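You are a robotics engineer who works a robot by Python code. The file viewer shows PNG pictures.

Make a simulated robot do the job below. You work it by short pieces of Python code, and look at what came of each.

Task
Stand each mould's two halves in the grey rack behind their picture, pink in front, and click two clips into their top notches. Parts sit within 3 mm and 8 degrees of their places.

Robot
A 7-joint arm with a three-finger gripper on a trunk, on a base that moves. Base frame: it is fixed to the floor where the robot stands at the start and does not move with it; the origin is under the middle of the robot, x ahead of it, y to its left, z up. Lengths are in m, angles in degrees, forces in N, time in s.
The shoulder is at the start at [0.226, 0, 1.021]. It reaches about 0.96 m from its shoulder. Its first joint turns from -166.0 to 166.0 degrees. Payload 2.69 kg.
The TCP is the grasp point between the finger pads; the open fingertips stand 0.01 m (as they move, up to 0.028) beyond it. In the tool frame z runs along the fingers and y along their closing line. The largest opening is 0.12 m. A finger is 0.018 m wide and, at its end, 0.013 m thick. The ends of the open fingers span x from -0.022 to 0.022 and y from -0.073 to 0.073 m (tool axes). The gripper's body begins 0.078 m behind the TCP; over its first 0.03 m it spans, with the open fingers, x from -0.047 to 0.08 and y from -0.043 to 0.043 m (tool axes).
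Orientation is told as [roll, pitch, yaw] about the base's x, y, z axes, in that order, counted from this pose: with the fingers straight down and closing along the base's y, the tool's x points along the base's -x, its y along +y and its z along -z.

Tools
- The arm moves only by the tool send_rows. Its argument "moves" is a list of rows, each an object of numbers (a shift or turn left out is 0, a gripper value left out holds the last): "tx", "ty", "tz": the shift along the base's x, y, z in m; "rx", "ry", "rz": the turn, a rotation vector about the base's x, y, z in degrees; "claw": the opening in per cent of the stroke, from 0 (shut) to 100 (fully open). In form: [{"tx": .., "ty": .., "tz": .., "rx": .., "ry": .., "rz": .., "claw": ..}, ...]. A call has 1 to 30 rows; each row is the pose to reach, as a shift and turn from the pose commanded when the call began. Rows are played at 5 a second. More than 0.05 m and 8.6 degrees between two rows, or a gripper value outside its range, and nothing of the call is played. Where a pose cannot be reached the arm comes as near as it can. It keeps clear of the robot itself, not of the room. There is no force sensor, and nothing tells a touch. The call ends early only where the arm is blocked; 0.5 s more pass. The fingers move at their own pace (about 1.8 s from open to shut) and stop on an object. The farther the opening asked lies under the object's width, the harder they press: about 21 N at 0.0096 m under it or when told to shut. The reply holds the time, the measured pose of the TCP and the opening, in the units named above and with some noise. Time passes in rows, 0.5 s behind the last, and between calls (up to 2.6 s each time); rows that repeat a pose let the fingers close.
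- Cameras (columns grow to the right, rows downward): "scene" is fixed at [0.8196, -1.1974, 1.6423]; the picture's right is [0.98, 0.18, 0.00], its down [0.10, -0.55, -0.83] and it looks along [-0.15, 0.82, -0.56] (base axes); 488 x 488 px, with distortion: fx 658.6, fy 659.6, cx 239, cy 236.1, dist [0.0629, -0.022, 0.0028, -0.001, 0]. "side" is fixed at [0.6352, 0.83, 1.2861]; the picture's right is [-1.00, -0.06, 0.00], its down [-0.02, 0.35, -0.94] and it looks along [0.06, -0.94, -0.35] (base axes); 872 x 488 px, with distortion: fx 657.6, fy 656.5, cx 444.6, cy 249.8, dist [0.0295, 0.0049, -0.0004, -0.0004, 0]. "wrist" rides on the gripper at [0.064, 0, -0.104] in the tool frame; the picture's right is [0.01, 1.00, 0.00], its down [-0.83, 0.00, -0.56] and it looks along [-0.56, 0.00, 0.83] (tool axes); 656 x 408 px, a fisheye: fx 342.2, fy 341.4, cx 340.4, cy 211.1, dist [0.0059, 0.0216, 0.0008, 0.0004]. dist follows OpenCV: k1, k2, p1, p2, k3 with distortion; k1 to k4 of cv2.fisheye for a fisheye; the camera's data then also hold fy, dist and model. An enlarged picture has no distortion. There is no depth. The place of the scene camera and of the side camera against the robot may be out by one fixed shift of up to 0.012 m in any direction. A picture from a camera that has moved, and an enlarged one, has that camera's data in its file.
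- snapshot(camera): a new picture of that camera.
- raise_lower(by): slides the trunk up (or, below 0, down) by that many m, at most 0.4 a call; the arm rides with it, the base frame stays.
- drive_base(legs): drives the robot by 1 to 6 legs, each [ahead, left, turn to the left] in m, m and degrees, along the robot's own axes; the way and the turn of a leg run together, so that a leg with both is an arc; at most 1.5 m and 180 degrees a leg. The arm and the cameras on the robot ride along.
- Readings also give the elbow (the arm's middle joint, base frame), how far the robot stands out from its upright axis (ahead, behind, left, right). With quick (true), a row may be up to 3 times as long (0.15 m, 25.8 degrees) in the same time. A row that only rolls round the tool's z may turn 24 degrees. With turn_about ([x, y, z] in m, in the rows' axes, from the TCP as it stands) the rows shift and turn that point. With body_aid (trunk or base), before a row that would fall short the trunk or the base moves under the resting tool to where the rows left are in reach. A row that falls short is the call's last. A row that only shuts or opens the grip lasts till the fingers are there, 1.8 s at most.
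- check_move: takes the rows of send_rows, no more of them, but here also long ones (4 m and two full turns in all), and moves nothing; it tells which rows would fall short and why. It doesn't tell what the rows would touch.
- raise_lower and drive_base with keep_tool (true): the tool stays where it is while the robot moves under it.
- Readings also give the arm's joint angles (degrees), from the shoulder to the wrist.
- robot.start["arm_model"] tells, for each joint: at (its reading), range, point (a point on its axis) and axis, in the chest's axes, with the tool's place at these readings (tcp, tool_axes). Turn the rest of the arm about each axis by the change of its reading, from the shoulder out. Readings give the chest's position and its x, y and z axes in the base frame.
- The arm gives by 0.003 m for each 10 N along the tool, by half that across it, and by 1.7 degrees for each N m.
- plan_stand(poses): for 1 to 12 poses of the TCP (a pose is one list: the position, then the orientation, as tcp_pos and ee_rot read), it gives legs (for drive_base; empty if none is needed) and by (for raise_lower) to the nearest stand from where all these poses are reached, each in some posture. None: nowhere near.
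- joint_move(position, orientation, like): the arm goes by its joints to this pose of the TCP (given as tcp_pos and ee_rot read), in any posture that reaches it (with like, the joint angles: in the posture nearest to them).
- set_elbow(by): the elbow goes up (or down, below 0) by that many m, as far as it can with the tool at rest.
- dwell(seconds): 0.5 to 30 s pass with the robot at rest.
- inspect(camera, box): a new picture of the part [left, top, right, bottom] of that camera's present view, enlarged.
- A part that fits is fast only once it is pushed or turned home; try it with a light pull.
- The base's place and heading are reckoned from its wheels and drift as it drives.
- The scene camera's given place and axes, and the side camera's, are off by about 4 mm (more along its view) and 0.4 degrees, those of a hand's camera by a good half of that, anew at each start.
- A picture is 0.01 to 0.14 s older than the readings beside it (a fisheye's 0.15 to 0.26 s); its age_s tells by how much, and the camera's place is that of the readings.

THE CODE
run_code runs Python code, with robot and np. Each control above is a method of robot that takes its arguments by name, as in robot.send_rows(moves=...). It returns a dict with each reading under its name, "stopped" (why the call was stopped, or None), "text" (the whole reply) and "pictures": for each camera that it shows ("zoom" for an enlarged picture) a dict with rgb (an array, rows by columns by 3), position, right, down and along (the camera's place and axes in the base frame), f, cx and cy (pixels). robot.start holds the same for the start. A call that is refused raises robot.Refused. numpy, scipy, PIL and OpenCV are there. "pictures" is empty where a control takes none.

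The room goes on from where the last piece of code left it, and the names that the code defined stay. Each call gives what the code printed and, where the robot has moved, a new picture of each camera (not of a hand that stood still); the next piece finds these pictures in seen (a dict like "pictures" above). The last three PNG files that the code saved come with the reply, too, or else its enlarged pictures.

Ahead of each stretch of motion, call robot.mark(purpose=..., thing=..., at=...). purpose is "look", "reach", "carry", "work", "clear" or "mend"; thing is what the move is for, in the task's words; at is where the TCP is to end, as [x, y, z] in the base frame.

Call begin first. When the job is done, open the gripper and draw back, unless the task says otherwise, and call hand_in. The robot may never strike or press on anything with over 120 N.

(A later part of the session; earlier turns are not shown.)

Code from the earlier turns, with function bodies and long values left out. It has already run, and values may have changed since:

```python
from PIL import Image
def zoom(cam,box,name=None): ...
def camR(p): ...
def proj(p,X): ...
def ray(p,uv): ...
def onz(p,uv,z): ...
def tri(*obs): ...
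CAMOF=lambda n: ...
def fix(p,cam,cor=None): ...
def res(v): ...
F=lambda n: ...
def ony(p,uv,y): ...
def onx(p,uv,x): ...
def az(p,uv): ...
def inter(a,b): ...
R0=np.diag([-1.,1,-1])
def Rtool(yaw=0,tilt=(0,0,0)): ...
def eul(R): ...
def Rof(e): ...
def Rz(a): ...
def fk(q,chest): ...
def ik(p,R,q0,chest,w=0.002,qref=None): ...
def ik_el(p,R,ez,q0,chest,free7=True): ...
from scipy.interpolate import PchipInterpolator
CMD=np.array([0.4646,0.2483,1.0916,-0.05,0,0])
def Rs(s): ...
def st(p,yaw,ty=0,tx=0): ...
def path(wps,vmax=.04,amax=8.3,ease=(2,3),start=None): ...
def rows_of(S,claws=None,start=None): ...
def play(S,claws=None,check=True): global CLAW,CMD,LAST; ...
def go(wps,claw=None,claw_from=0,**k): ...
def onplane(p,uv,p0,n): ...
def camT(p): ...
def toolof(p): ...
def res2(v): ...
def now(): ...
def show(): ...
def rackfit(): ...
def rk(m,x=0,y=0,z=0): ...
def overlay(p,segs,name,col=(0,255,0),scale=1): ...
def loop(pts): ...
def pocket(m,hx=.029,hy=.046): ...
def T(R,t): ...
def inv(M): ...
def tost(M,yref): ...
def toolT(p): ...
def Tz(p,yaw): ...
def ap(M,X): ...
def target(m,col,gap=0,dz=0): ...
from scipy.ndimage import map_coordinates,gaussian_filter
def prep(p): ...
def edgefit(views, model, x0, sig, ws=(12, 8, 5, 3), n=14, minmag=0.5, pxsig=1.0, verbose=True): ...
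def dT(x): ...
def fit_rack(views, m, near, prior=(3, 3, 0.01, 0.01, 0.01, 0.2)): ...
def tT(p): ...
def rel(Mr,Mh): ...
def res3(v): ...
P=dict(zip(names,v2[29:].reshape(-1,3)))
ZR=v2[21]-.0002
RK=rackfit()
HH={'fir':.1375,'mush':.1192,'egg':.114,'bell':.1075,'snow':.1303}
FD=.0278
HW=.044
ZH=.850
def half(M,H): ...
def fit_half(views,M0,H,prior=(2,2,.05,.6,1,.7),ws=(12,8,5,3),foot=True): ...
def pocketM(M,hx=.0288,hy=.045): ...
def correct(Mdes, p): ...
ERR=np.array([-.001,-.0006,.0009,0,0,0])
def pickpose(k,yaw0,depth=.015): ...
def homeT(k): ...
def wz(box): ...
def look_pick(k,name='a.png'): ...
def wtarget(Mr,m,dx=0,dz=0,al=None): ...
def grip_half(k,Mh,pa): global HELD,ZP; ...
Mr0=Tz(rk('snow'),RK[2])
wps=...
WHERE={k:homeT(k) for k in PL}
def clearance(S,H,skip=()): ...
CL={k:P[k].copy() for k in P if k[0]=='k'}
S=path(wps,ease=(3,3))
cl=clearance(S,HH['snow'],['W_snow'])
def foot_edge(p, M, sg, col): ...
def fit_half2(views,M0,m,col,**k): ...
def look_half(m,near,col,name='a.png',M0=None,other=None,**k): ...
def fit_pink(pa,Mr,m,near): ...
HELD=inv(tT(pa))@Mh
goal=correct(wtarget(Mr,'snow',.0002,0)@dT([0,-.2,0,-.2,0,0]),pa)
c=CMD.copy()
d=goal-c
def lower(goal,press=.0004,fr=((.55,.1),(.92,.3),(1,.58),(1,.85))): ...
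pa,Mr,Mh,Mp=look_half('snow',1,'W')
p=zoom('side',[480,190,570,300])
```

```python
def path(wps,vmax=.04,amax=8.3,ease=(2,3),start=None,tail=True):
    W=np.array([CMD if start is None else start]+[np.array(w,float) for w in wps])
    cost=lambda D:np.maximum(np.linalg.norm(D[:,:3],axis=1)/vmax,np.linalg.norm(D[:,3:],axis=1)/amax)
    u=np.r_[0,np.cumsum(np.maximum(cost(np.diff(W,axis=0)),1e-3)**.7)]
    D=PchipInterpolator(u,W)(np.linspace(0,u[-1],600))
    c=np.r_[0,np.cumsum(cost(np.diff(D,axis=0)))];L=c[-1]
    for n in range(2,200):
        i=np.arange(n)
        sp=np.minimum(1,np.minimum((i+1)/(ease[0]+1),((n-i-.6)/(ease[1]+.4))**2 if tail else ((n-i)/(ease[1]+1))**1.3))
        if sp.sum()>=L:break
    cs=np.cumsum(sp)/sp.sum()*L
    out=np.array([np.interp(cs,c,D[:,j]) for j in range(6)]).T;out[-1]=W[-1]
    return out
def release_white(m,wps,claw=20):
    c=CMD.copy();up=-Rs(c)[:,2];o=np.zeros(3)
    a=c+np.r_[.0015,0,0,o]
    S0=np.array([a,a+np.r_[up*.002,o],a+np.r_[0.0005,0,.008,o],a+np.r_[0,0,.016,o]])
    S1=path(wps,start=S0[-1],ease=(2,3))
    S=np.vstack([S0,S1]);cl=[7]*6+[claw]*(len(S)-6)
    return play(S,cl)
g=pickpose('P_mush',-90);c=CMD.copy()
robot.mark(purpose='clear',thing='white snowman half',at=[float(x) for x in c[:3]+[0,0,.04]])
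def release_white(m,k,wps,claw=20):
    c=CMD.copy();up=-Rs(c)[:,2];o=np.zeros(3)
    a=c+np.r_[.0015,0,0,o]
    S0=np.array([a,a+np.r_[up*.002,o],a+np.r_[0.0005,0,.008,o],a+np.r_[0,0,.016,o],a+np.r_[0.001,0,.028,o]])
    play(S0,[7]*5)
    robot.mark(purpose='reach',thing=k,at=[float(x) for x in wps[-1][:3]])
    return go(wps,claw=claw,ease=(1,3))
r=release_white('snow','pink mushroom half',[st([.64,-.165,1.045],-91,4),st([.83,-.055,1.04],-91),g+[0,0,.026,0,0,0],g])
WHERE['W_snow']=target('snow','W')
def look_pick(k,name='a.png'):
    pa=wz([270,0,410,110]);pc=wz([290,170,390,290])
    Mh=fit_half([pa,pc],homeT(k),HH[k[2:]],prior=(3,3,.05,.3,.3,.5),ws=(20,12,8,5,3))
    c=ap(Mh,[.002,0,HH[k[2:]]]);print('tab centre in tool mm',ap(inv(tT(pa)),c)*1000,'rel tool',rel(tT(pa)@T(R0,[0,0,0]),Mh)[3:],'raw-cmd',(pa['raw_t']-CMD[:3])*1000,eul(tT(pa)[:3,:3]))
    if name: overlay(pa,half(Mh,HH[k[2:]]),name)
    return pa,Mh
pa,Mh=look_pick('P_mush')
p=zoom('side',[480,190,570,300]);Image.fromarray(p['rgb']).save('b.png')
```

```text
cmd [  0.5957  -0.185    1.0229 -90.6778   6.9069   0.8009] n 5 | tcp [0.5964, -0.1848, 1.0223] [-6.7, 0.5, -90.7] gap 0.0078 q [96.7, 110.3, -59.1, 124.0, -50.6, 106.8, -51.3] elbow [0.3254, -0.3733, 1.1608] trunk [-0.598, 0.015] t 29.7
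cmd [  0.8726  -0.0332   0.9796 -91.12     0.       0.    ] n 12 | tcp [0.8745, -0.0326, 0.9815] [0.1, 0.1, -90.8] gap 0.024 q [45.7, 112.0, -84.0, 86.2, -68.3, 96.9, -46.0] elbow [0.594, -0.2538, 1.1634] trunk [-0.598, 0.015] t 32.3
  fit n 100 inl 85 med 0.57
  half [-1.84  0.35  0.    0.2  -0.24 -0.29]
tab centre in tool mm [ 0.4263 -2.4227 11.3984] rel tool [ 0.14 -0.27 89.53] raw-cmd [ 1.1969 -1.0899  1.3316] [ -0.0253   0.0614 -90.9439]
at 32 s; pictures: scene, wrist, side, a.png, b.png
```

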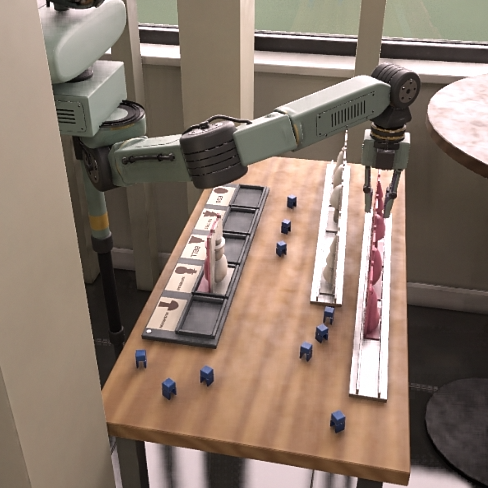

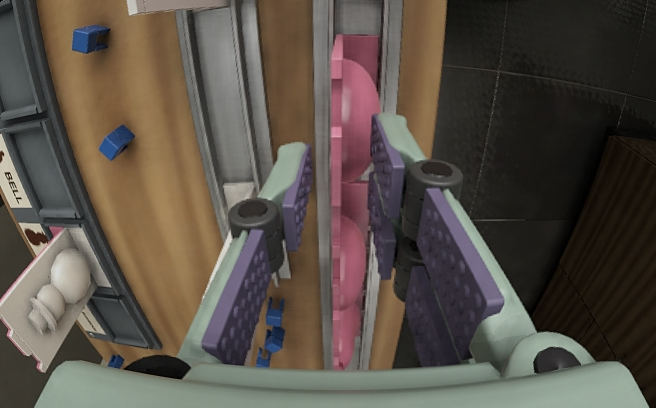

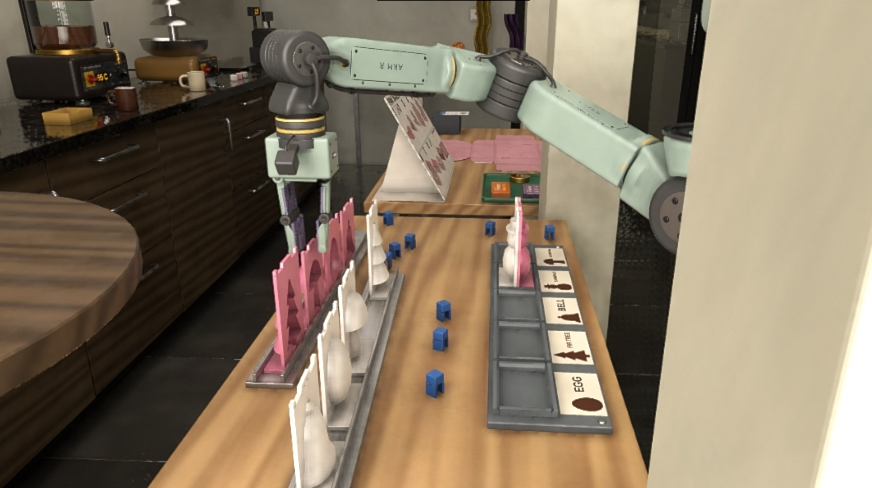

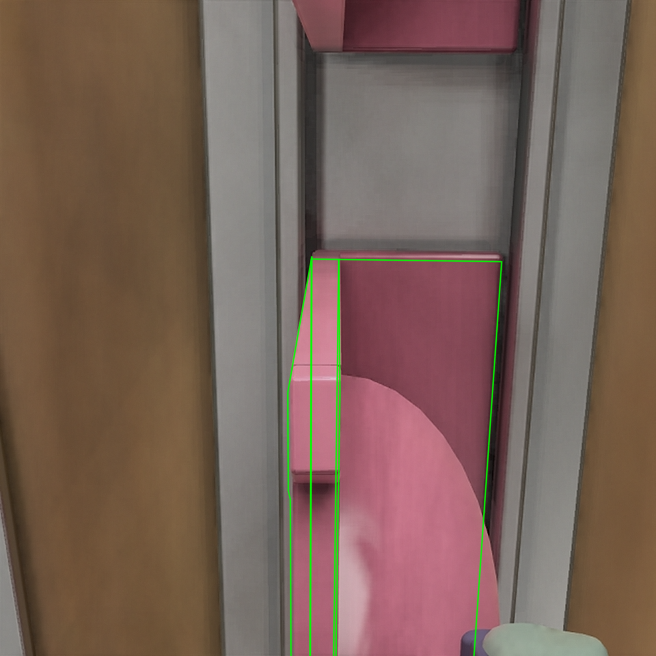

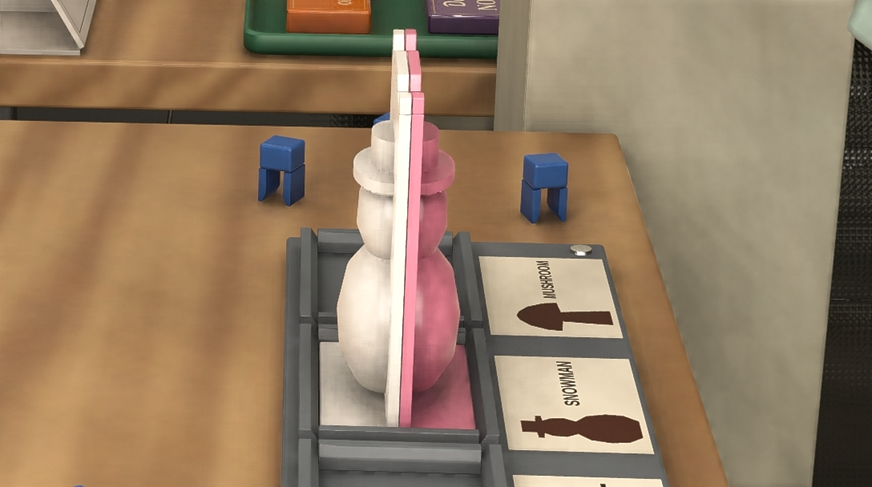

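```python
def grip_half(k,Mh,pa):
    global HELD,ZP
    Hd=inv(tT(pa))@Mh;c=ap(Hd,[.002,0,HH[k[2:]]])
    if abs(c[1])>.001:
        s=CMD+np.r_[Rs(CMD)[:,1]*c[1]*.9,0,0,0];r=play([s,s],[14,0])
    else: r=play([CMD],[0])
    assert .002<r['finger_gap']<.0055
    sg=np.sign(Hd[1,0]);R=np.array([[0,sg,0],[sg,0,0],[0,0,-1.]])
    HELD=T(R,[c[0],-.002*sg,CMD[2]+ERR[2]-ZH]);print('held',HELD[:3,3]*1000,sg)
    return r
def carry(k,wps,lim=(3.5,10)):
    S=path(wps,ease=(3,2));cl=clearance(S,HH[k[2:]],[k]);print(len(S),cl)
    assert cl[0][0]>lim[0] and cl[1][0]>lim[1]
    return play(S)
robot.mark(purpose='carry',thing='pink mushroom half',at=[0.571,-0.300,0.982])
grip_half('P_mush',Mh,pa)
goal=tost(target('mush','P',0,.013)@inv(HELD),-270)-ERR;c=CMD.copy();z=c[2]+.04
r=carry('P_mush',[c+[0,0,.022,0,0,0],st([.845,-.034,z],-92),st([.745,-.042,z],-112),st([.69,-.14,z],-175),st([.67,-.265,z],-238),st([.595,goal[1],z-.006],-267),goal],(10,10))
pa,Mr,Mh=look_half('mush',-1,'P')
r=robot.dwell(seconds=.5);print(r['tcp_pos'])
pa,Mr,Mh=look_half('mush',-1,'P')
```

```text
cmd [  0.8704  -0.0332   0.9796 -91.12     0.       0.    ] n 2 | tcp [0.8714, -0.034, 0.9803] [0.2, 0.2, -90.8] gap 0.0039 q [46.3, 112.0, -83.8, 87.3, -68.2, 96.7, -45.5] elbow [0.5906, -0.2571, 1.1607] trunk [-0.598, 0.015] t 33.2
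held [  0.4263  -2.     130.491 ] 1.0
27 [(13.4, 'W_fir'), (19.2, 'W_snow'), (21.0, 'P_egg'), (22.8, 'k3')]
cmd [   0.5717   -0.2989    0.995  -270.8512    0.        0.    ] n 27 | tcp [0.5722, -0.2996, 0.9954] [0.1, -0.1, 89.3] gap 0.0039 q [115.1, 109.8, -65.0, 122.2, -59.6, 99.1, 104.8] elbow [0.2228, -0.355, 1.1564] trunk [-0.598, 0.015] t 39.0
  fit n 166 inl 166 med 0.25
  rack [ 1.63 -0.78 -0.   -0.   -0.   -0.01]
  foot edge 1.65 12.3
  fit n 128 inl 121 med 0.5
  half [-0.47  0.44 -0.02 -0.26 -0.02 -0.13]
half in pocket frame [  -1.15   -0.88   12.69    0.64   -0.04 -179.87] raw-cmd [-0.6623 -0.47   -0.2976]
[0.5723, -0.2996, 0.9955]
  fit n 168 inl 168 med 0.27
  rack [ 1.04 -0.56 -0.   -0.   -0.    0.05]
  foot edge 1.55 13.3
  fit n 128 inl 111 med 0.6
  half [-0.43  0.44 -0.02 -0.22  0.01 -0.07]
half in pocket frame [  -0.52   -1.11   12.72    0.64   -0.01 -179.82] raw-cmd [-0.6074 -0.4946 -0.2088]
at 40 s; pictures: scene, wrist, side, a.png
```

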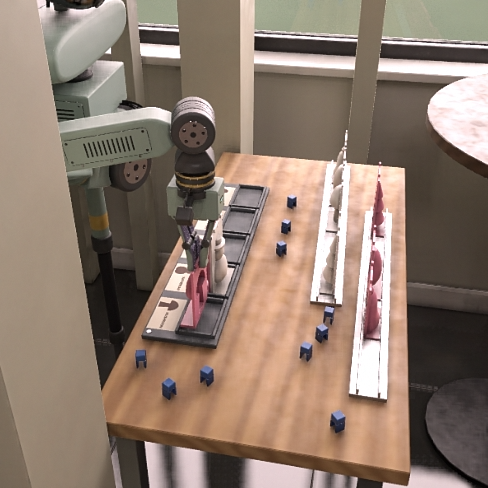

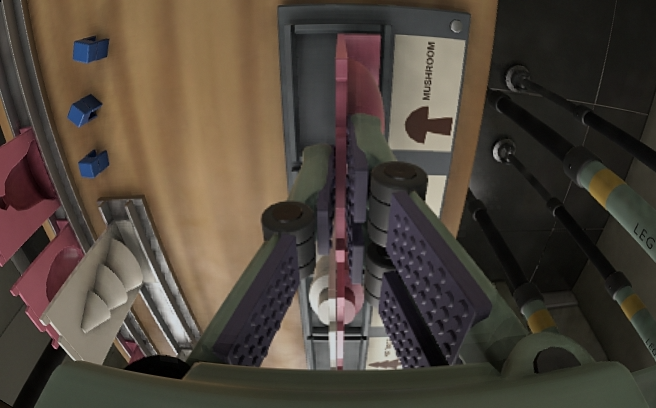

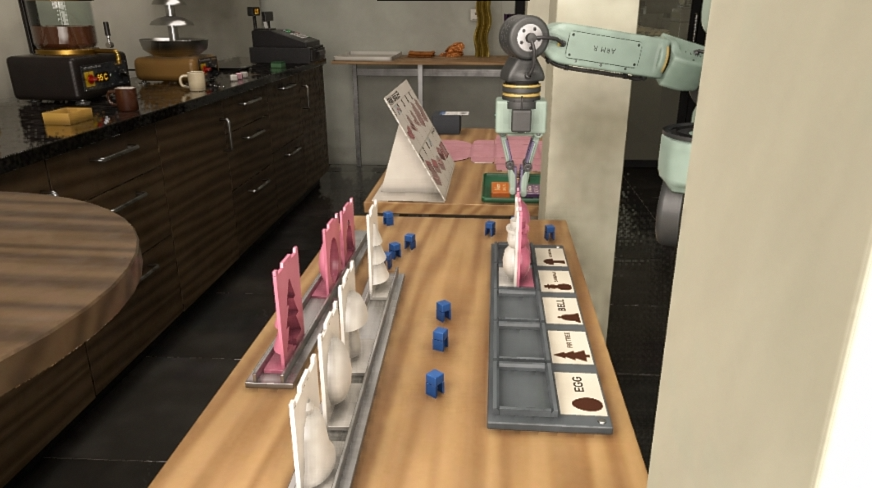

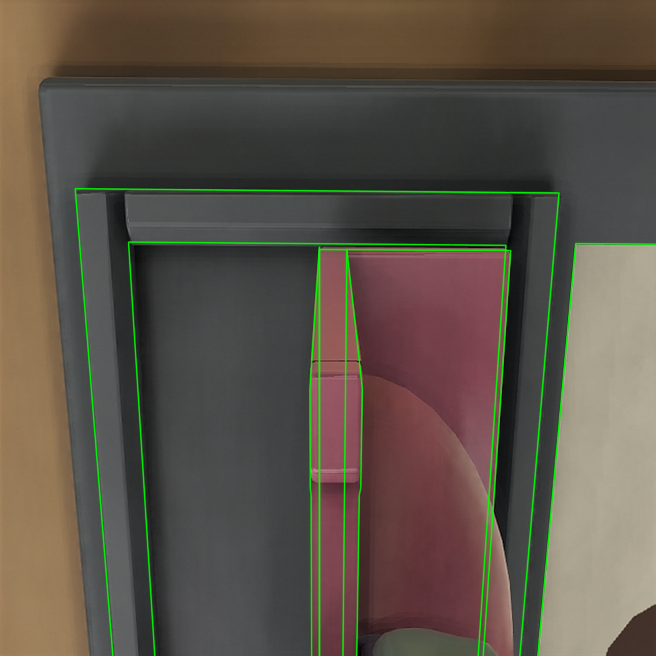

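```python
def place_pink(m,pa,Mr,Mh):
    global HELD
    HELD=inv(tT(pa))@Mh;rx=rel(Mr,Mh)[3]
    goal=correct(Mr@Tz([-.0003,0,0],180)@dT([0,0,0,np.clip(rx,-.4,.4),0,0]),pa);print('d',goal-CMD)
    return lower(goal,fr=((.7,.2),(1,.5),(1,.82)))
place_pink('mush',pa,Mr,Mh)
pa,Mr,Mh=look_half('mush',-1,'P')
```

```text
d [ 0.0002  0.0006 -0.0127 -0.1849 -0.0116  0.2422]
cmd [   0.5719   -0.2984    0.9819 -271.0361   -0.0116    0.2422] n 4 | tcp [0.5733, -0.3008, 0.9825] [0.2, -0.2, 89.3] gap 0.0039 q [115.0, 109.0, -66.5, 123.3, -60.8, 98.0, 105.1] elbow [0.2259, -0.3581, 1.1528] trunk [-0.598, 0.015] t 40.6
  fit n 124 inl 105 med 0.66
  rack [ 2.8  -0.18 -0.    0.   -0.   -0.03]
  foot edge -0.25 8.8
  fit n 128 inl 113 med 0.48
  half [-0.05 -0.01 -0.02  0.09  0.08 -0.09]
half in pocket frame [  -1.8    -0.43   -0.46    0.41   -0.12 -179.95] raw-cmd [ 1.4635 -0.609  -0.3809]
at 41 s; pictures: scene, wrist, side, a.png
```

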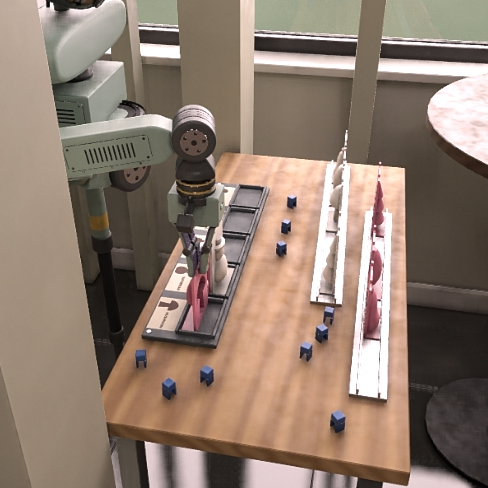

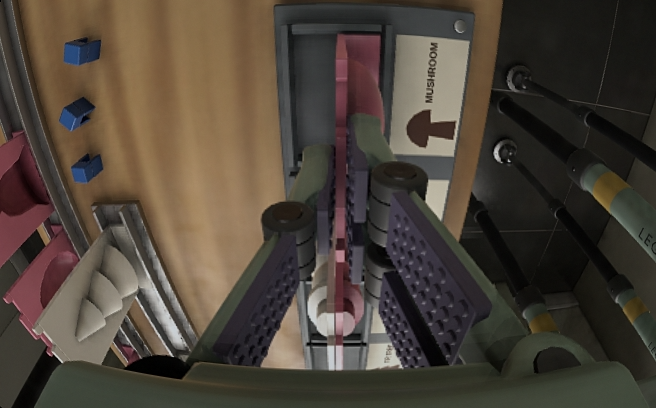

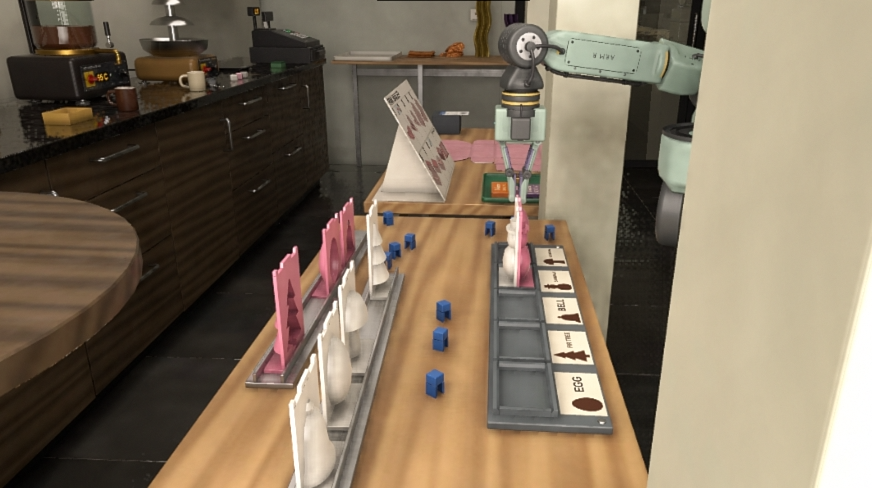

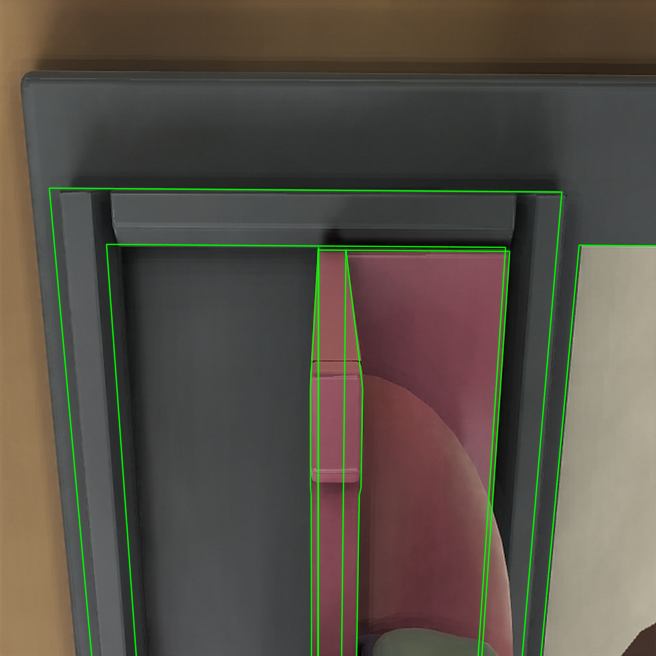

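```python
def settle(): robot.dwell(seconds=.5)
_fr=fit_rack
def fit_rack(views,m,near,prior=(3,3,1.,.01,.01,.2)): return _fr(views,m,near,prior)
def release_pink(k,thing):
    robot.mark(purpose='clear',thing=thing,at=[float(x) for x in CMD[:3]+[0,0,.03]])
    play([CMD],[20]);WHERE[k]=target(k[2:],'P')
release_pink('P_mush','pink mushroom half')
g=pickpose('W_mush',-270);c=CMD.copy()
robot.mark(purpose='reach',thing='white mushroom half',at=[float(x) for x in g[:3]])
r=go([c+[0,0,.026,0,0,0],st([.62,-.27,1.045],-270),st([.765,.03,1.04],-269),g+[0,0,.026,0,0,0],g],ease=(1,3))
pa,Mh=look_pick('W_mush')
```

```text
cmd [   0.5719   -0.2984    0.9819 -271.0361   -0.0116    0.2422] n 1 | tcp [0.5733, -0.3009, 0.9825] [0.2, -0.1, 88.7] gap 0.024 q [115.1, 109.1, -66.5, 123.3, -60.8, 97.9, 105.5] elbow [0.2259, -0.3581, 1.1528] trunk [-0.598, 0.015] t 41.4
cmd [   0.8003    0.0767    0.9792 -268.95      0.        0.    ] n 17 | tcp [0.7999, 0.0765, 0.9809] [-0.1, 0.2, 91.1] gap 0.024 q [40.5, 114.7, -81.1, 99.7, -64.2, 94.0, 151.0] elbow [0.6044, -0.2259, 1.1766] trunk [-0.598, 0.015] t 45.0
  fit n 108 inl 95 med 0.37
  half [ 0.23 -2.39 -0.   -0.15  0.45  0.03]
tab centre in tool mm [-2.1601  0.6142 10.9817] rel tool [-0.22  0.23 89.93] raw-cmd [0.1055 0.2921 1.2203] [-0.2118  0.0665 91.1556]
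at 45 s; pictures: scene, wrist, side, a.png
```

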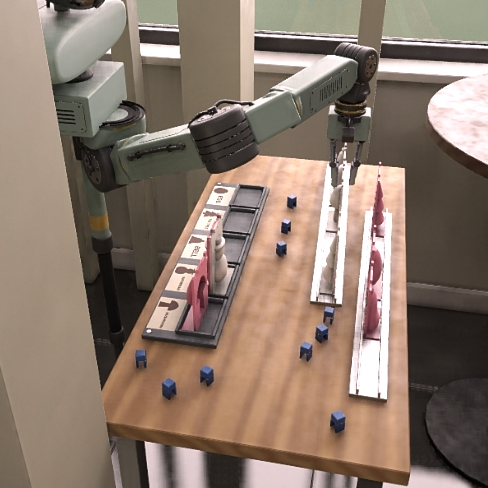

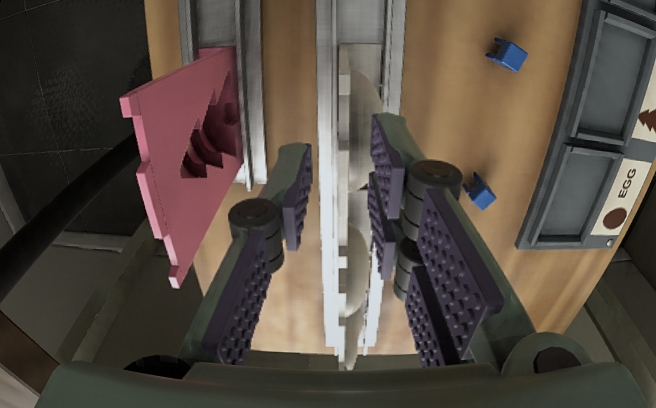

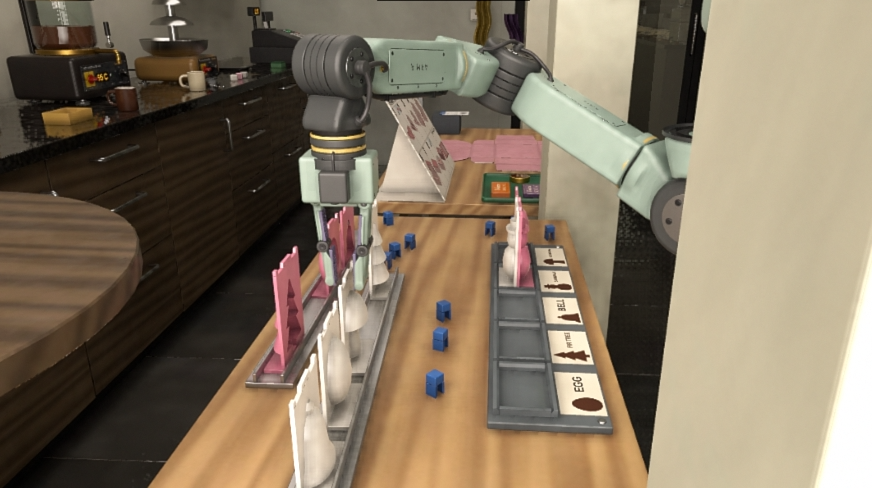

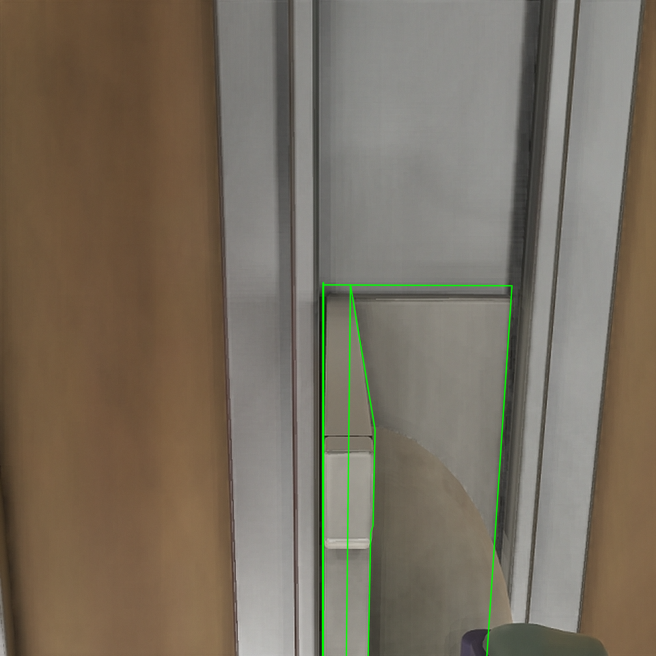

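```python
robot.mark(purpose='carry',thing='white mushroom half',at=[0.591,-0.300,0.984])
grip_half('W_mush',Mh,pa)
piv=T(np.eye(3),[.002,0,HH['mush']-.008]);HELD=HELD@piv@dT([0,0,0,-.7,0,0])@inv(piv)
def whover(m): return tost(wtarget(Tz(rk(m),RK[2]),m,.004,.013)@inv(HELD),-90)-ERR
goal=whover('mush');c=CMD.copy();z=c[2]+.04;print(goal)
r=carry('W_mush',[c+[0,0,.022,0,0,0],st([.775,.07,z],-262),st([.705,-.04,z],-212),st([.685,-.21,z],-150,2),st([.655,-.285,z-.003],-110,5),st([.618,goal[1],z-.009],-94,goal[4]*.95),goal])
settle()
pa,Mr,Mh,Mp=look_half('mush',1,'W')
```

```text
cmd [   0.8003    0.0767    0.9792 -268.95      0.        0.    ] n 1 | tcp [0.7995, 0.0763, 0.9796] [-0.1, 0.2, 91.1] gap 0.004 q [40.6, 114.7, -81.2, 99.8, -64.3, 93.9, 151.0] elbow [0.6022, -0.2242, 1.1743] trunk [-0.598, 0.015] t 46.0
held [ -2.1601  -2.     130.104 ] 1.0
[  0.5979  -0.2978   0.997  -90.8995   7.8836   0.8194]
26 [(4.4, 'P_mush'), (19.9, 'k3'), (20.3, 'k2'), (21.5, 'W_egg')]
cmd [  0.5979  -0.2978   0.997  -90.8995   7.8836   0.8194] n 26 | tcp [0.5974, -0.2988, 0.9984] [-7.7, 0.9, -90.8] gap 0.004 q [104.5, 109.4, -68.5, 114.9, -59.8, 107.2, -71.8] elbow [0.282, -0.3709, 1.1558] trunk [-0.598, 0.015] t 51.6
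  fit n 193 inl 193 med 0.26
  rack [ 0.21 -0.22 -1.75  0.    0.    0.05]
  foot edge -0.5 55.5
  fit n 114 inl 108 med 0.16
  half [-0.49 -1.81  0.    0.96  0.02 -0.15]
half in pocket frame [ 3.36 -0.26 18.8   0.79  7.96 -0.04] raw-cmd [-1.7558 -1.4442  1.4198]
  fit n 53 inl 50 med 0.5
pink in pocket frame [   0.74   -1.15   -0.      0.      0.01 -179.91]
at 52 s; pictures: scene, wrist, side, a.png
```

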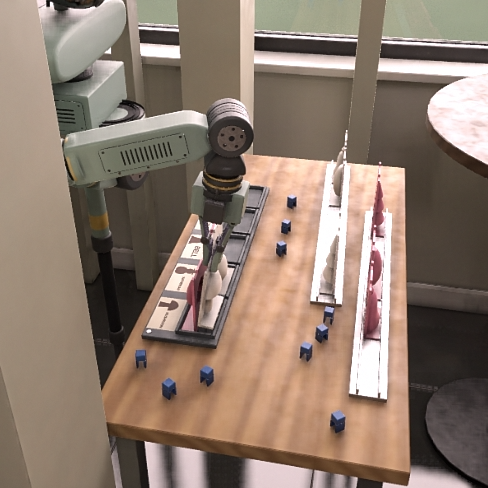

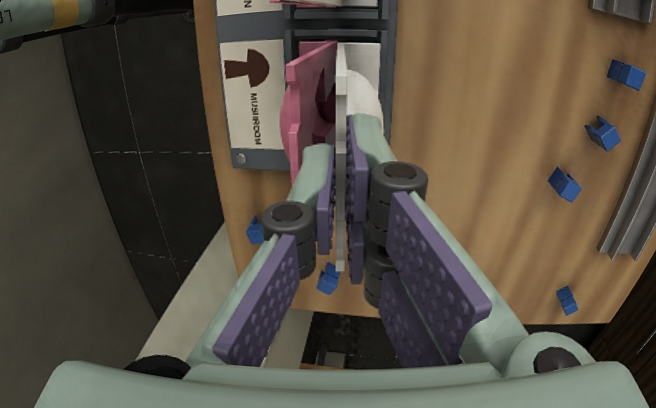

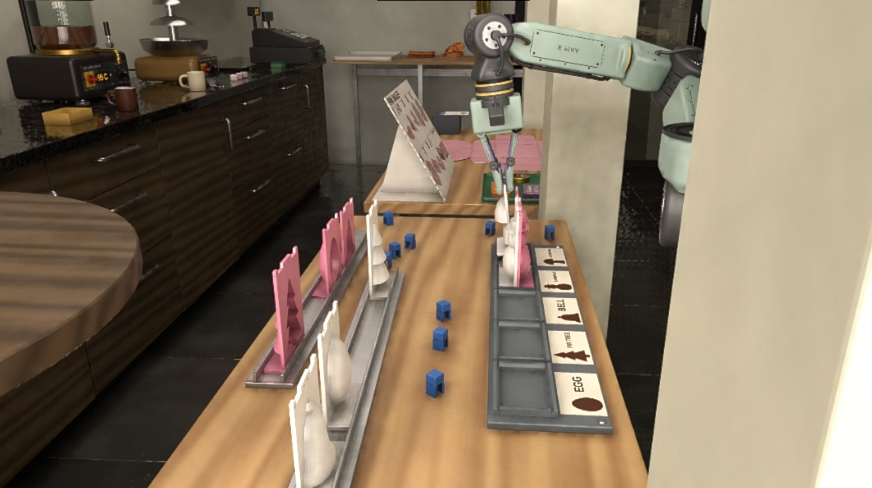

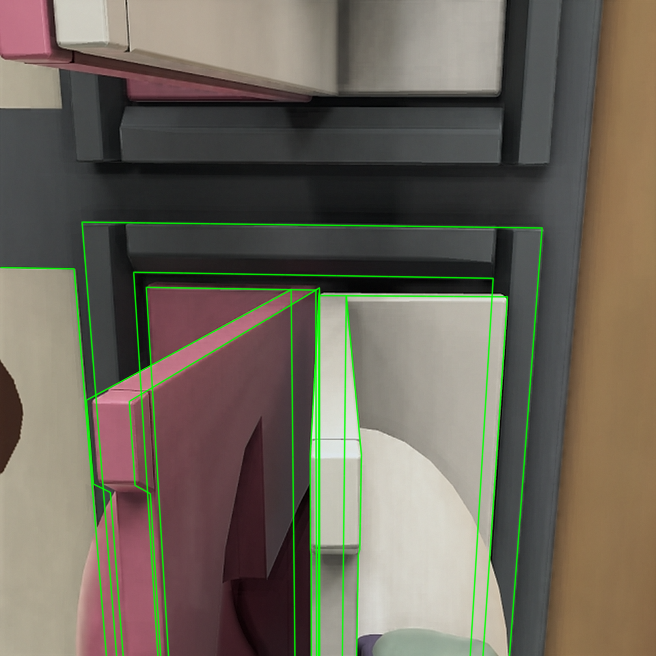

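```python
def place_white(m,pa,Mr,Mh,dx=0):
    global HELD
    HELD=inv(tT(pa))@Mh;rx=rel(Mr,Mh)[3]
    Mr=Mr.copy();Mr[2,3]=.5*(Mr[2,3]+ZR)
    goal=correct(wtarget(Mr,m,dx,0)@dT([0,0,0,np.clip(rx,-.4,.4),0,0]),pa);print('d',goal-CMD)
    return lower(goal,fr=((.55,.1),(.92,.32),(1,.62),(1,.9)))
place_white('mush',pa,Mr,Mh)
settle()
pa,Mr,Mh,Mp=look_half('mush',1,'W',prior=(2,2,1.5,.6,1,.7))
p=zoom('scene',[170,245,250,335]);Image.fromarray(p['rgb']).save('b.png')
```

```text
d [-0.0031  0.0012 -0.0141  0.0707 -0.0547 -0.3931]
cmd [  0.5948  -0.2966   0.9825 -90.8288   7.8288   0.4263] n 5 | tcp [0.5948, -0.2968, 0.9843] [-7.7, 0.2, -90.8] gap 0.004 q [105.0, 108.5, -69.6, 117.0, -61.3, 106.0, -71.1] elbow [0.2816, -0.3725, 1.1481] trunk [-0.598, 0.015] t 53.5
  fit n 182 inl 182 med 0.21
  rack [-0.4  -0.25 -1.02  0.    0.    0.07]
  foot edge -0.4 28.9
  fit n 119 inl 115 med 0.28
  half [ 0.02  0.09  0.41 -0.08  0.35 -0.  ]
half in pocket frame [ 0.57 -1.02  4.22 -0.05  8.22 -0.11] raw-cmd [-1.2483 -2.5117  1.9966]
  fit n 52 inl 49 med 0.44
pink in pocket frame [   0.41   -1.29   -0.      0.11   -0.16 -179.86]
at 54 s; pictures: scene, wrist, side, a.png, b.png
```

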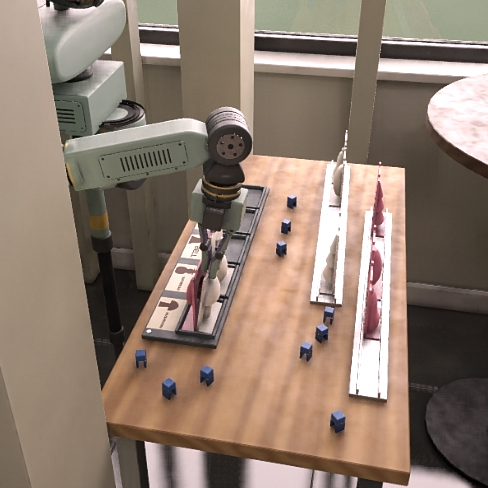

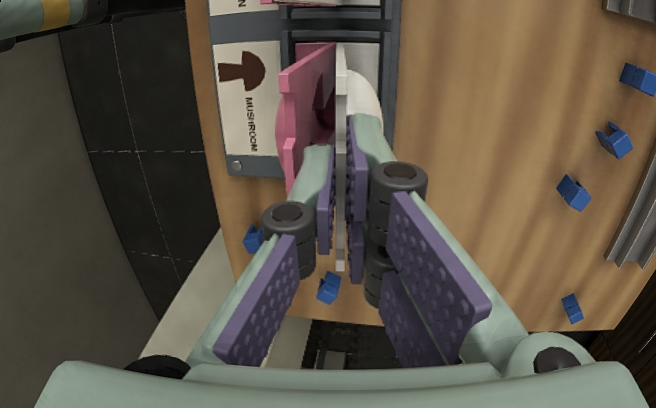

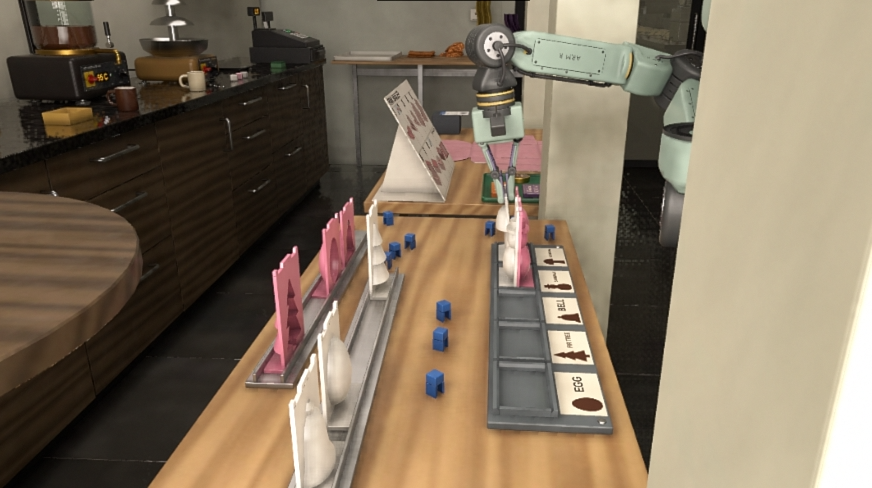

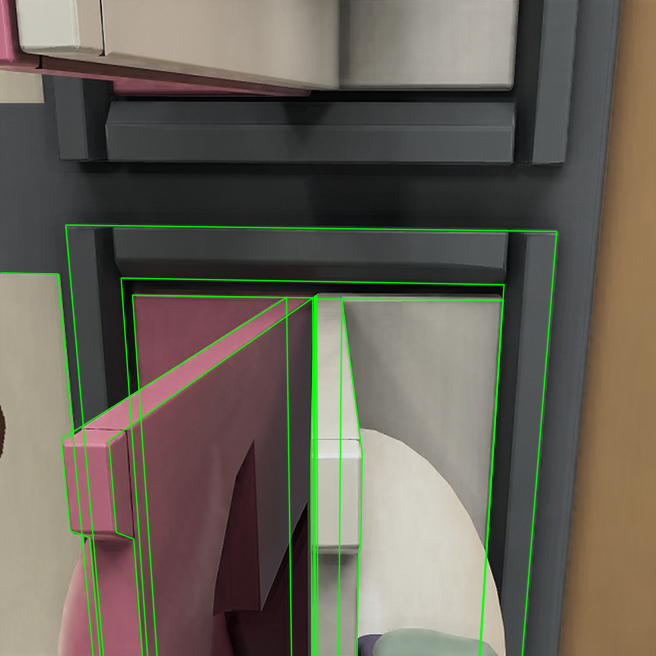

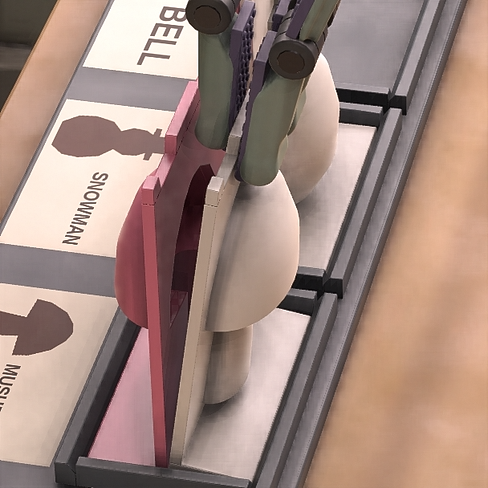

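```python
def chk(states):
    W=[CMD]+states;S=[]
    for a,b in zip(W[:-1],W[1:]):
        n=int(np.ceil(max(abs(b[3]-a[3])/60,1)));S+=list(np.linspace(a,b,n+1)[1:])
    return robot.check_move(moves=rows_of(S))['text']
up=CMD+[0,0,.04,0,0,0]
for m in ['fir','bell','egg']:
    g=pickpose('P_'+m,-90);pl=st(rk(m,0,0,HH[m]+.012),-270.85);w=pickpose('W_'+m,-270)
    print(m,chk([up,g,g+[0,0,.04,0,0,0],pl+[0,0,.04,0,0,0],pl,w+[0,0,.05,0,0,0],w]))
```

```text
fir every row is in reach
bell would fall short: row 6, 7, 8 (row 6: joint 6, 7 at its end (1 is at the shoulder); short by 0.008 m and 24.0 degrees; another posture of the arm reaches the last pose; with body_aid the robot looks for a place from which the rows are in reach)
egg every row is in reach
at 54 s; pictures: scene, wrist, side
```

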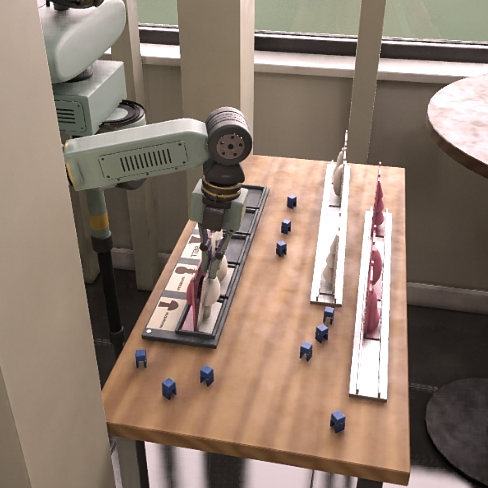

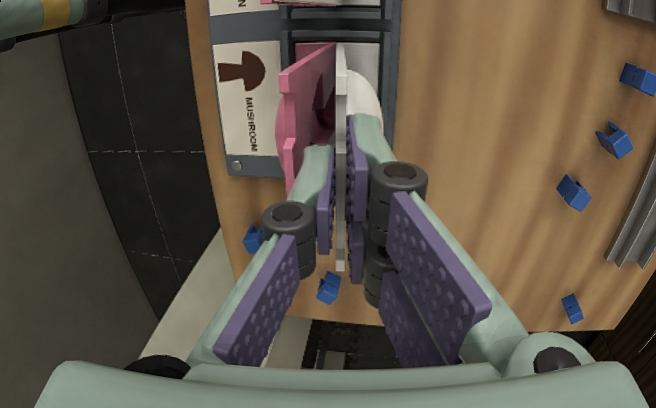

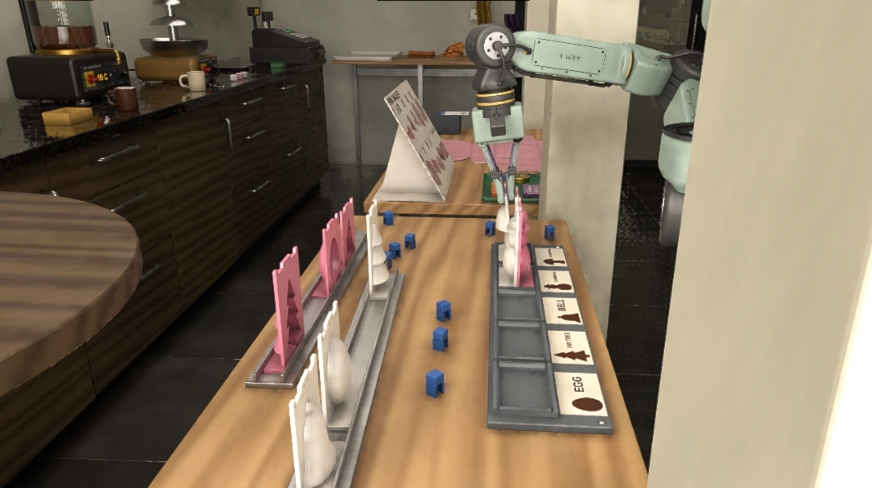

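```python
g=pickpose('P_fir',-90);c=CMD.copy()
robot.mark(purpose='clear',thing='white mushroom half',at=[float(x) for x in c[:3]+[0,0,.03]])
r=release_white('mush','pink fir tree half',[st([.645,-.265,1.04],-91,4),st([.84,.04,1.05],-91),g+[0,0,.026,0,0,0],g])
WHERE['W_mush']=target('mush','W')
pa,Mh=look_pick('P_fir')
p=zoom('scene',[170,245,250,335]);Image.fromarray(p['rgb']).save('b.png')
c=CMD.copy();z=c[2]+.04;goal=st(rk('fir',-.002,0,HH['fir']+.024),-270.85)
wps=[c+[0,0,.022,0,0,0],st([.845,.075,z],-94),st([.75,.062,z],-135),st([.68,.045,z],-200),st([.60,goal[1],z-.004],-262),goal]
S=path(wps,ease=(3,2));print(len(S),robot.check_move(moves=rows_of(np.vstack([S,goal-[0,0,.014,0,0,0]])))['text'])
```

```text
cmd [  0.5973  -0.2966   1.0105 -90.8288   7.8288   0.4263] n 5 | tcp [0.5956, -0.2973, 1.0107] [-7.6, 0.2, -90.8] gap 0.008 q [104.3, 110.2, -67.1, 114.1, -59.1, 108.3, -71.7] elbow [0.2849, -0.3718, 1.1563] trunk [-0.598, 0.015] t 55.4
cmd [  0.8748   0.0787   0.9979 -91.12     0.       0.    ] n 16 | tcp [0.875, 0.0802, 0.9981] [0.1, 0.1, -91.0] gap 0.0239 q [31.6, 113.6, -84.7, 81.4, -67.3, 98.2, -36.4] elbow [0.6358, -0.1818, 1.1688] trunk [-0.598, 0.015] t 58.9
  fit n 111 inl 101 med 0.28
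  half [-0.87 -0.07  0.   -0.45  0.04 -0.24]
tab centre in tool mm [-0.5331 -0.8366 11.2865] rel tool [-0.39  0.06 89.63] raw-cmd [-1.1012  1.5487  0.8819] [  0.0213  -0.0637 -90.9928]
26 every row is in reach
at 59 s; pictures: scene, wrist, side, a.png, b.png
```

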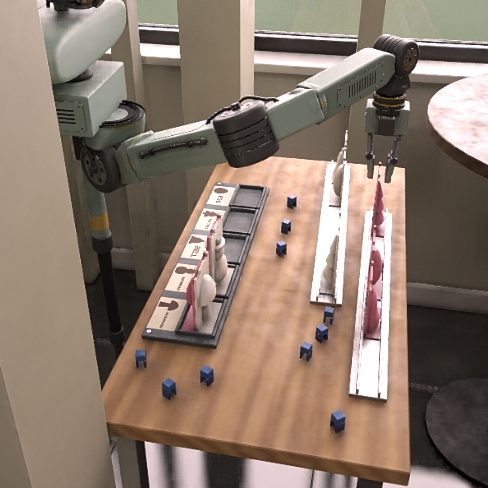

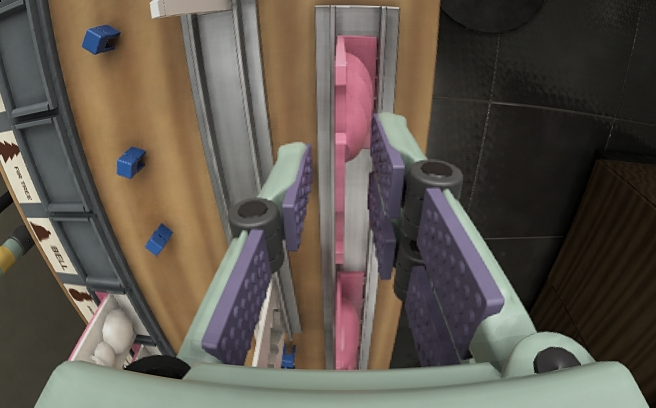

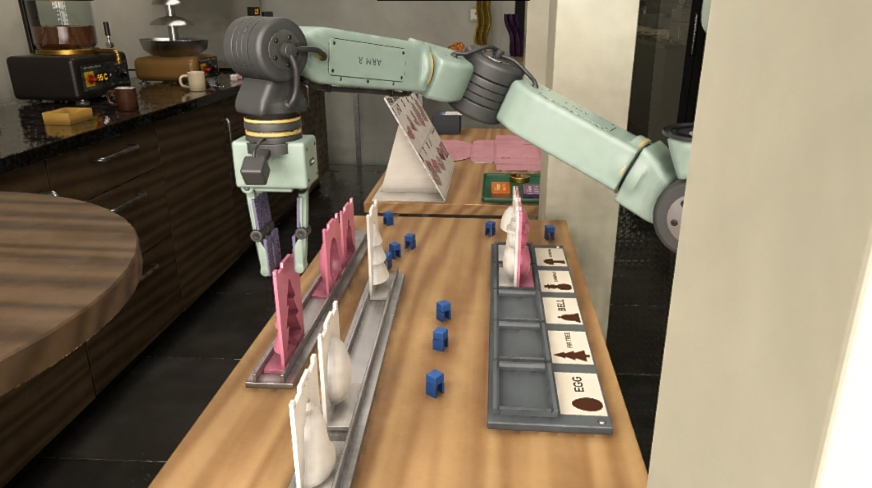

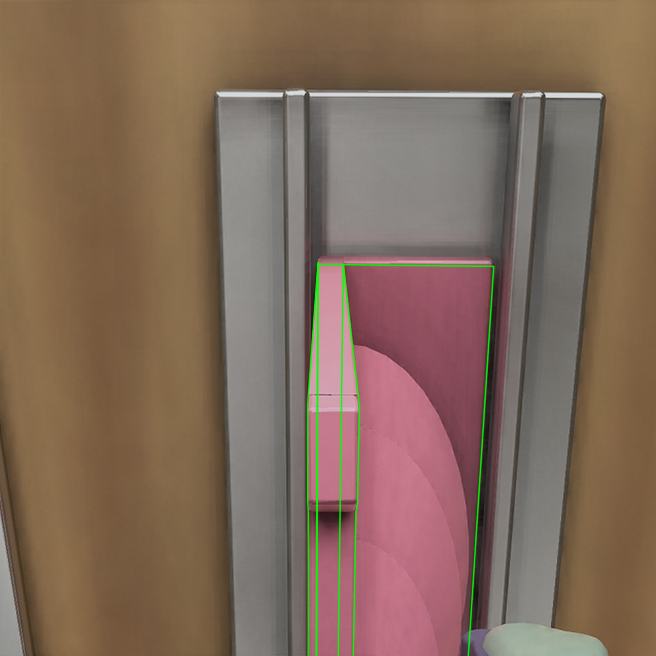

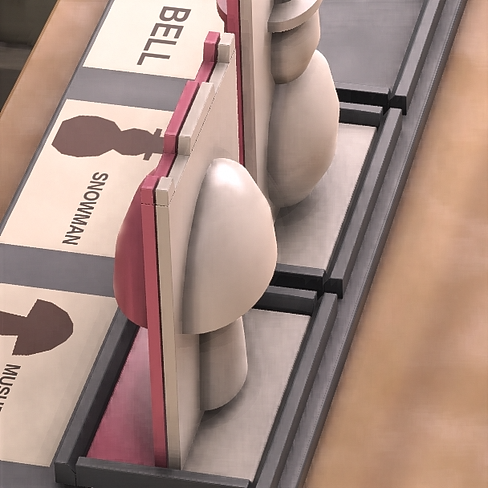

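```python
robot.mark(purpose='carry',thing='pink fir tree half',at=[0.576,0.036,1.0])
grip_half('P_fir',Mh,pa)
goal=tost(target('fir','P',0,.013)@inv(HELD),-270)-ERR;c=CMD.copy();z=c[2]+.04
r=carry('P_fir',[c+[0,0,.022,0,0,0],st([.845,.075,z],-94),st([.75,.062,z],-135),st([.68,.045,z],-200),st([.60,goal[1],z-.004],-262),goal],(10,10))
settle()
pa,Mr,Mh=look_half('fir',-1,'P',prior=(2,2,1.,.6,1,.7))
```

```text
cmd [  0.8748   0.0787   0.9979 -91.12     0.       0.    ] n 1 | tcp [0.875, 0.0801, 0.998] [0.1, 0.1, -91.0] gap 0.004 q [31.6, 113.6, -84.7, 81.4, -67.3, 98.2, -36.4] elbow [0.6346, -0.1809, 1.1696] trunk [-0.598, 0.015] t 59.9
held [ -0.5331  -2.     148.7907] 1.0
26 [(19.6, 'k2'), (36.2, 'W_egg'), (40.8, 'k3'), (79.5, 'k1')]
cmd [   0.5767    0.0354    1.0133 -270.8512    0.        0.    ] n 26 | tcp [0.5777, 0.0366, 1.0141] [0.0, 0.0, 89.3] gap 0.004 q [67.5, 119.1, -53.4, 134.7, -44.5, 91.6, 168.5] elbow [0.4762, -0.309, 1.2133] trunk [-0.598, 0.015] t 65.5
  fit n 218 inl 218 med 0.25
  rack [-0.46 -0.25 -0.77 -0.    0.    0.02]
  foot edge 0.25 9.8
  fit n 127 inl 118 med 0.23
  half [-0.43  0.31  0.51 -0.08  0.28 -0.08]
half in pocket frame [   1.84   -0.29   14.38    0.1     0.3  -179.83] raw-cmd [ 0.0333 -0.5628  1.28  ]
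at 66 s; pictures: scene, wrist, side, a.png
```

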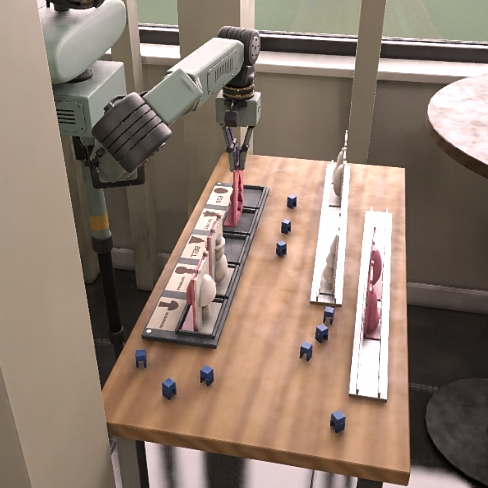

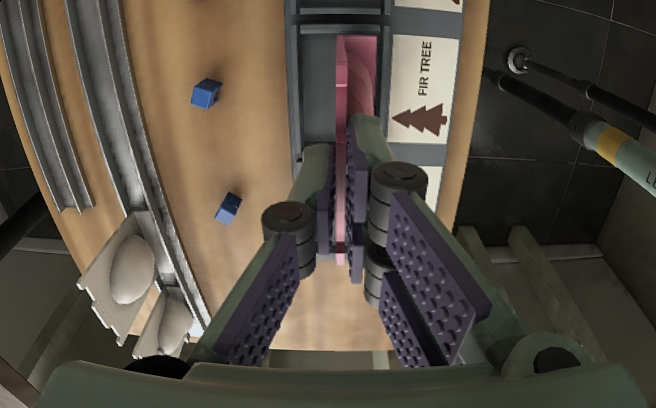

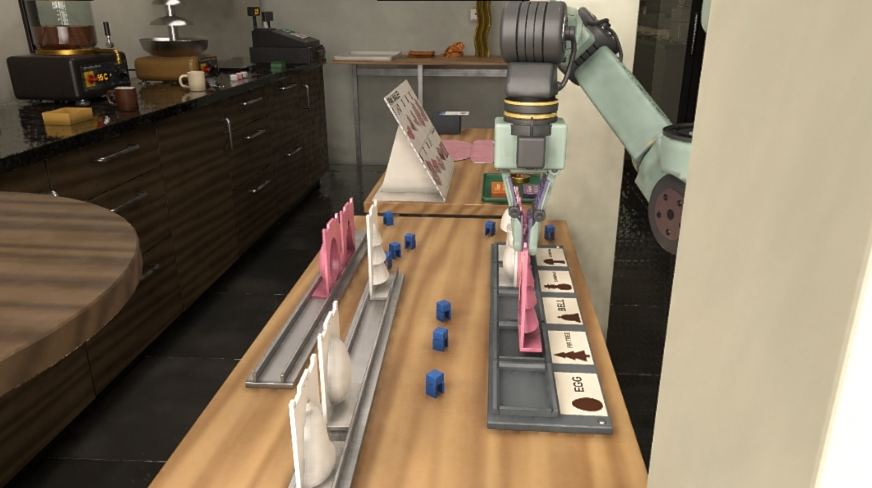

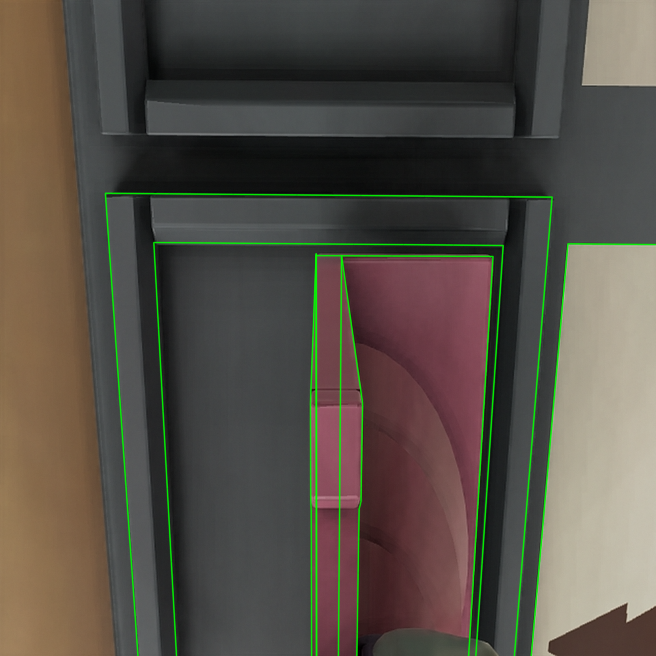

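```python
def place_pink(m,pa,Mr,Mh):
    global HELD
    HELD=inv(tT(pa))@Mh;rx=rel(Mr,Mh)[3]
    goal=correct(Mr@Tz([-.0004,0,0],180)@dT([0,0,0,np.clip(rx,-.4,.4),0,0]),pa)
    goal[2]=.5*(goal[2]+pickpose('P_'+m,0)[2]+.0025);print('d',goal-CMD)
    return lower(goal,fr=((.7,.2),(1,.5),(1,.8),(1,.98)))
place_pink('fir',pa,Mr,Mh)
pa,Mr,Mh=look_half('fir',-1,'P',prior=(2,2,1.,.6,1,.7))
```

```text
d [-0.0015  0.0003 -0.0137 -0.1674  0.3018  0.0019]
cmd [   0.5752    0.0358    0.9993 -271.0187    0.3018    0.0019] n 5 | tcp [0.577, 0.0356, 1.0008] [0.1, 0.0, 89.4] gap 0.004 q [67.5, 118.9, -55.0, 136.4, -45.7, 89.9, 168.9] elbow [0.481, -0.3103, 1.2123] trunk [-0.598, 0.015] t 67.3
  fit n 216 inl 215 med 0.26
  rack [ 0.49  0.26 -1.51 -0.    0.   -0.02]
  foot edge -0.25 8.0
  fit n 125 inl 120 med 0.23
  half [-0.03  0.02  0.03  0.12  0.02 -0.05]
half in pocket frame [   0.05    0.09    1.01    0.1     0.26 -179.89] raw-cmd [2.9043 1.7371 0.952 ]
at 67 s; pictures: scene, wrist, side, a.png
```

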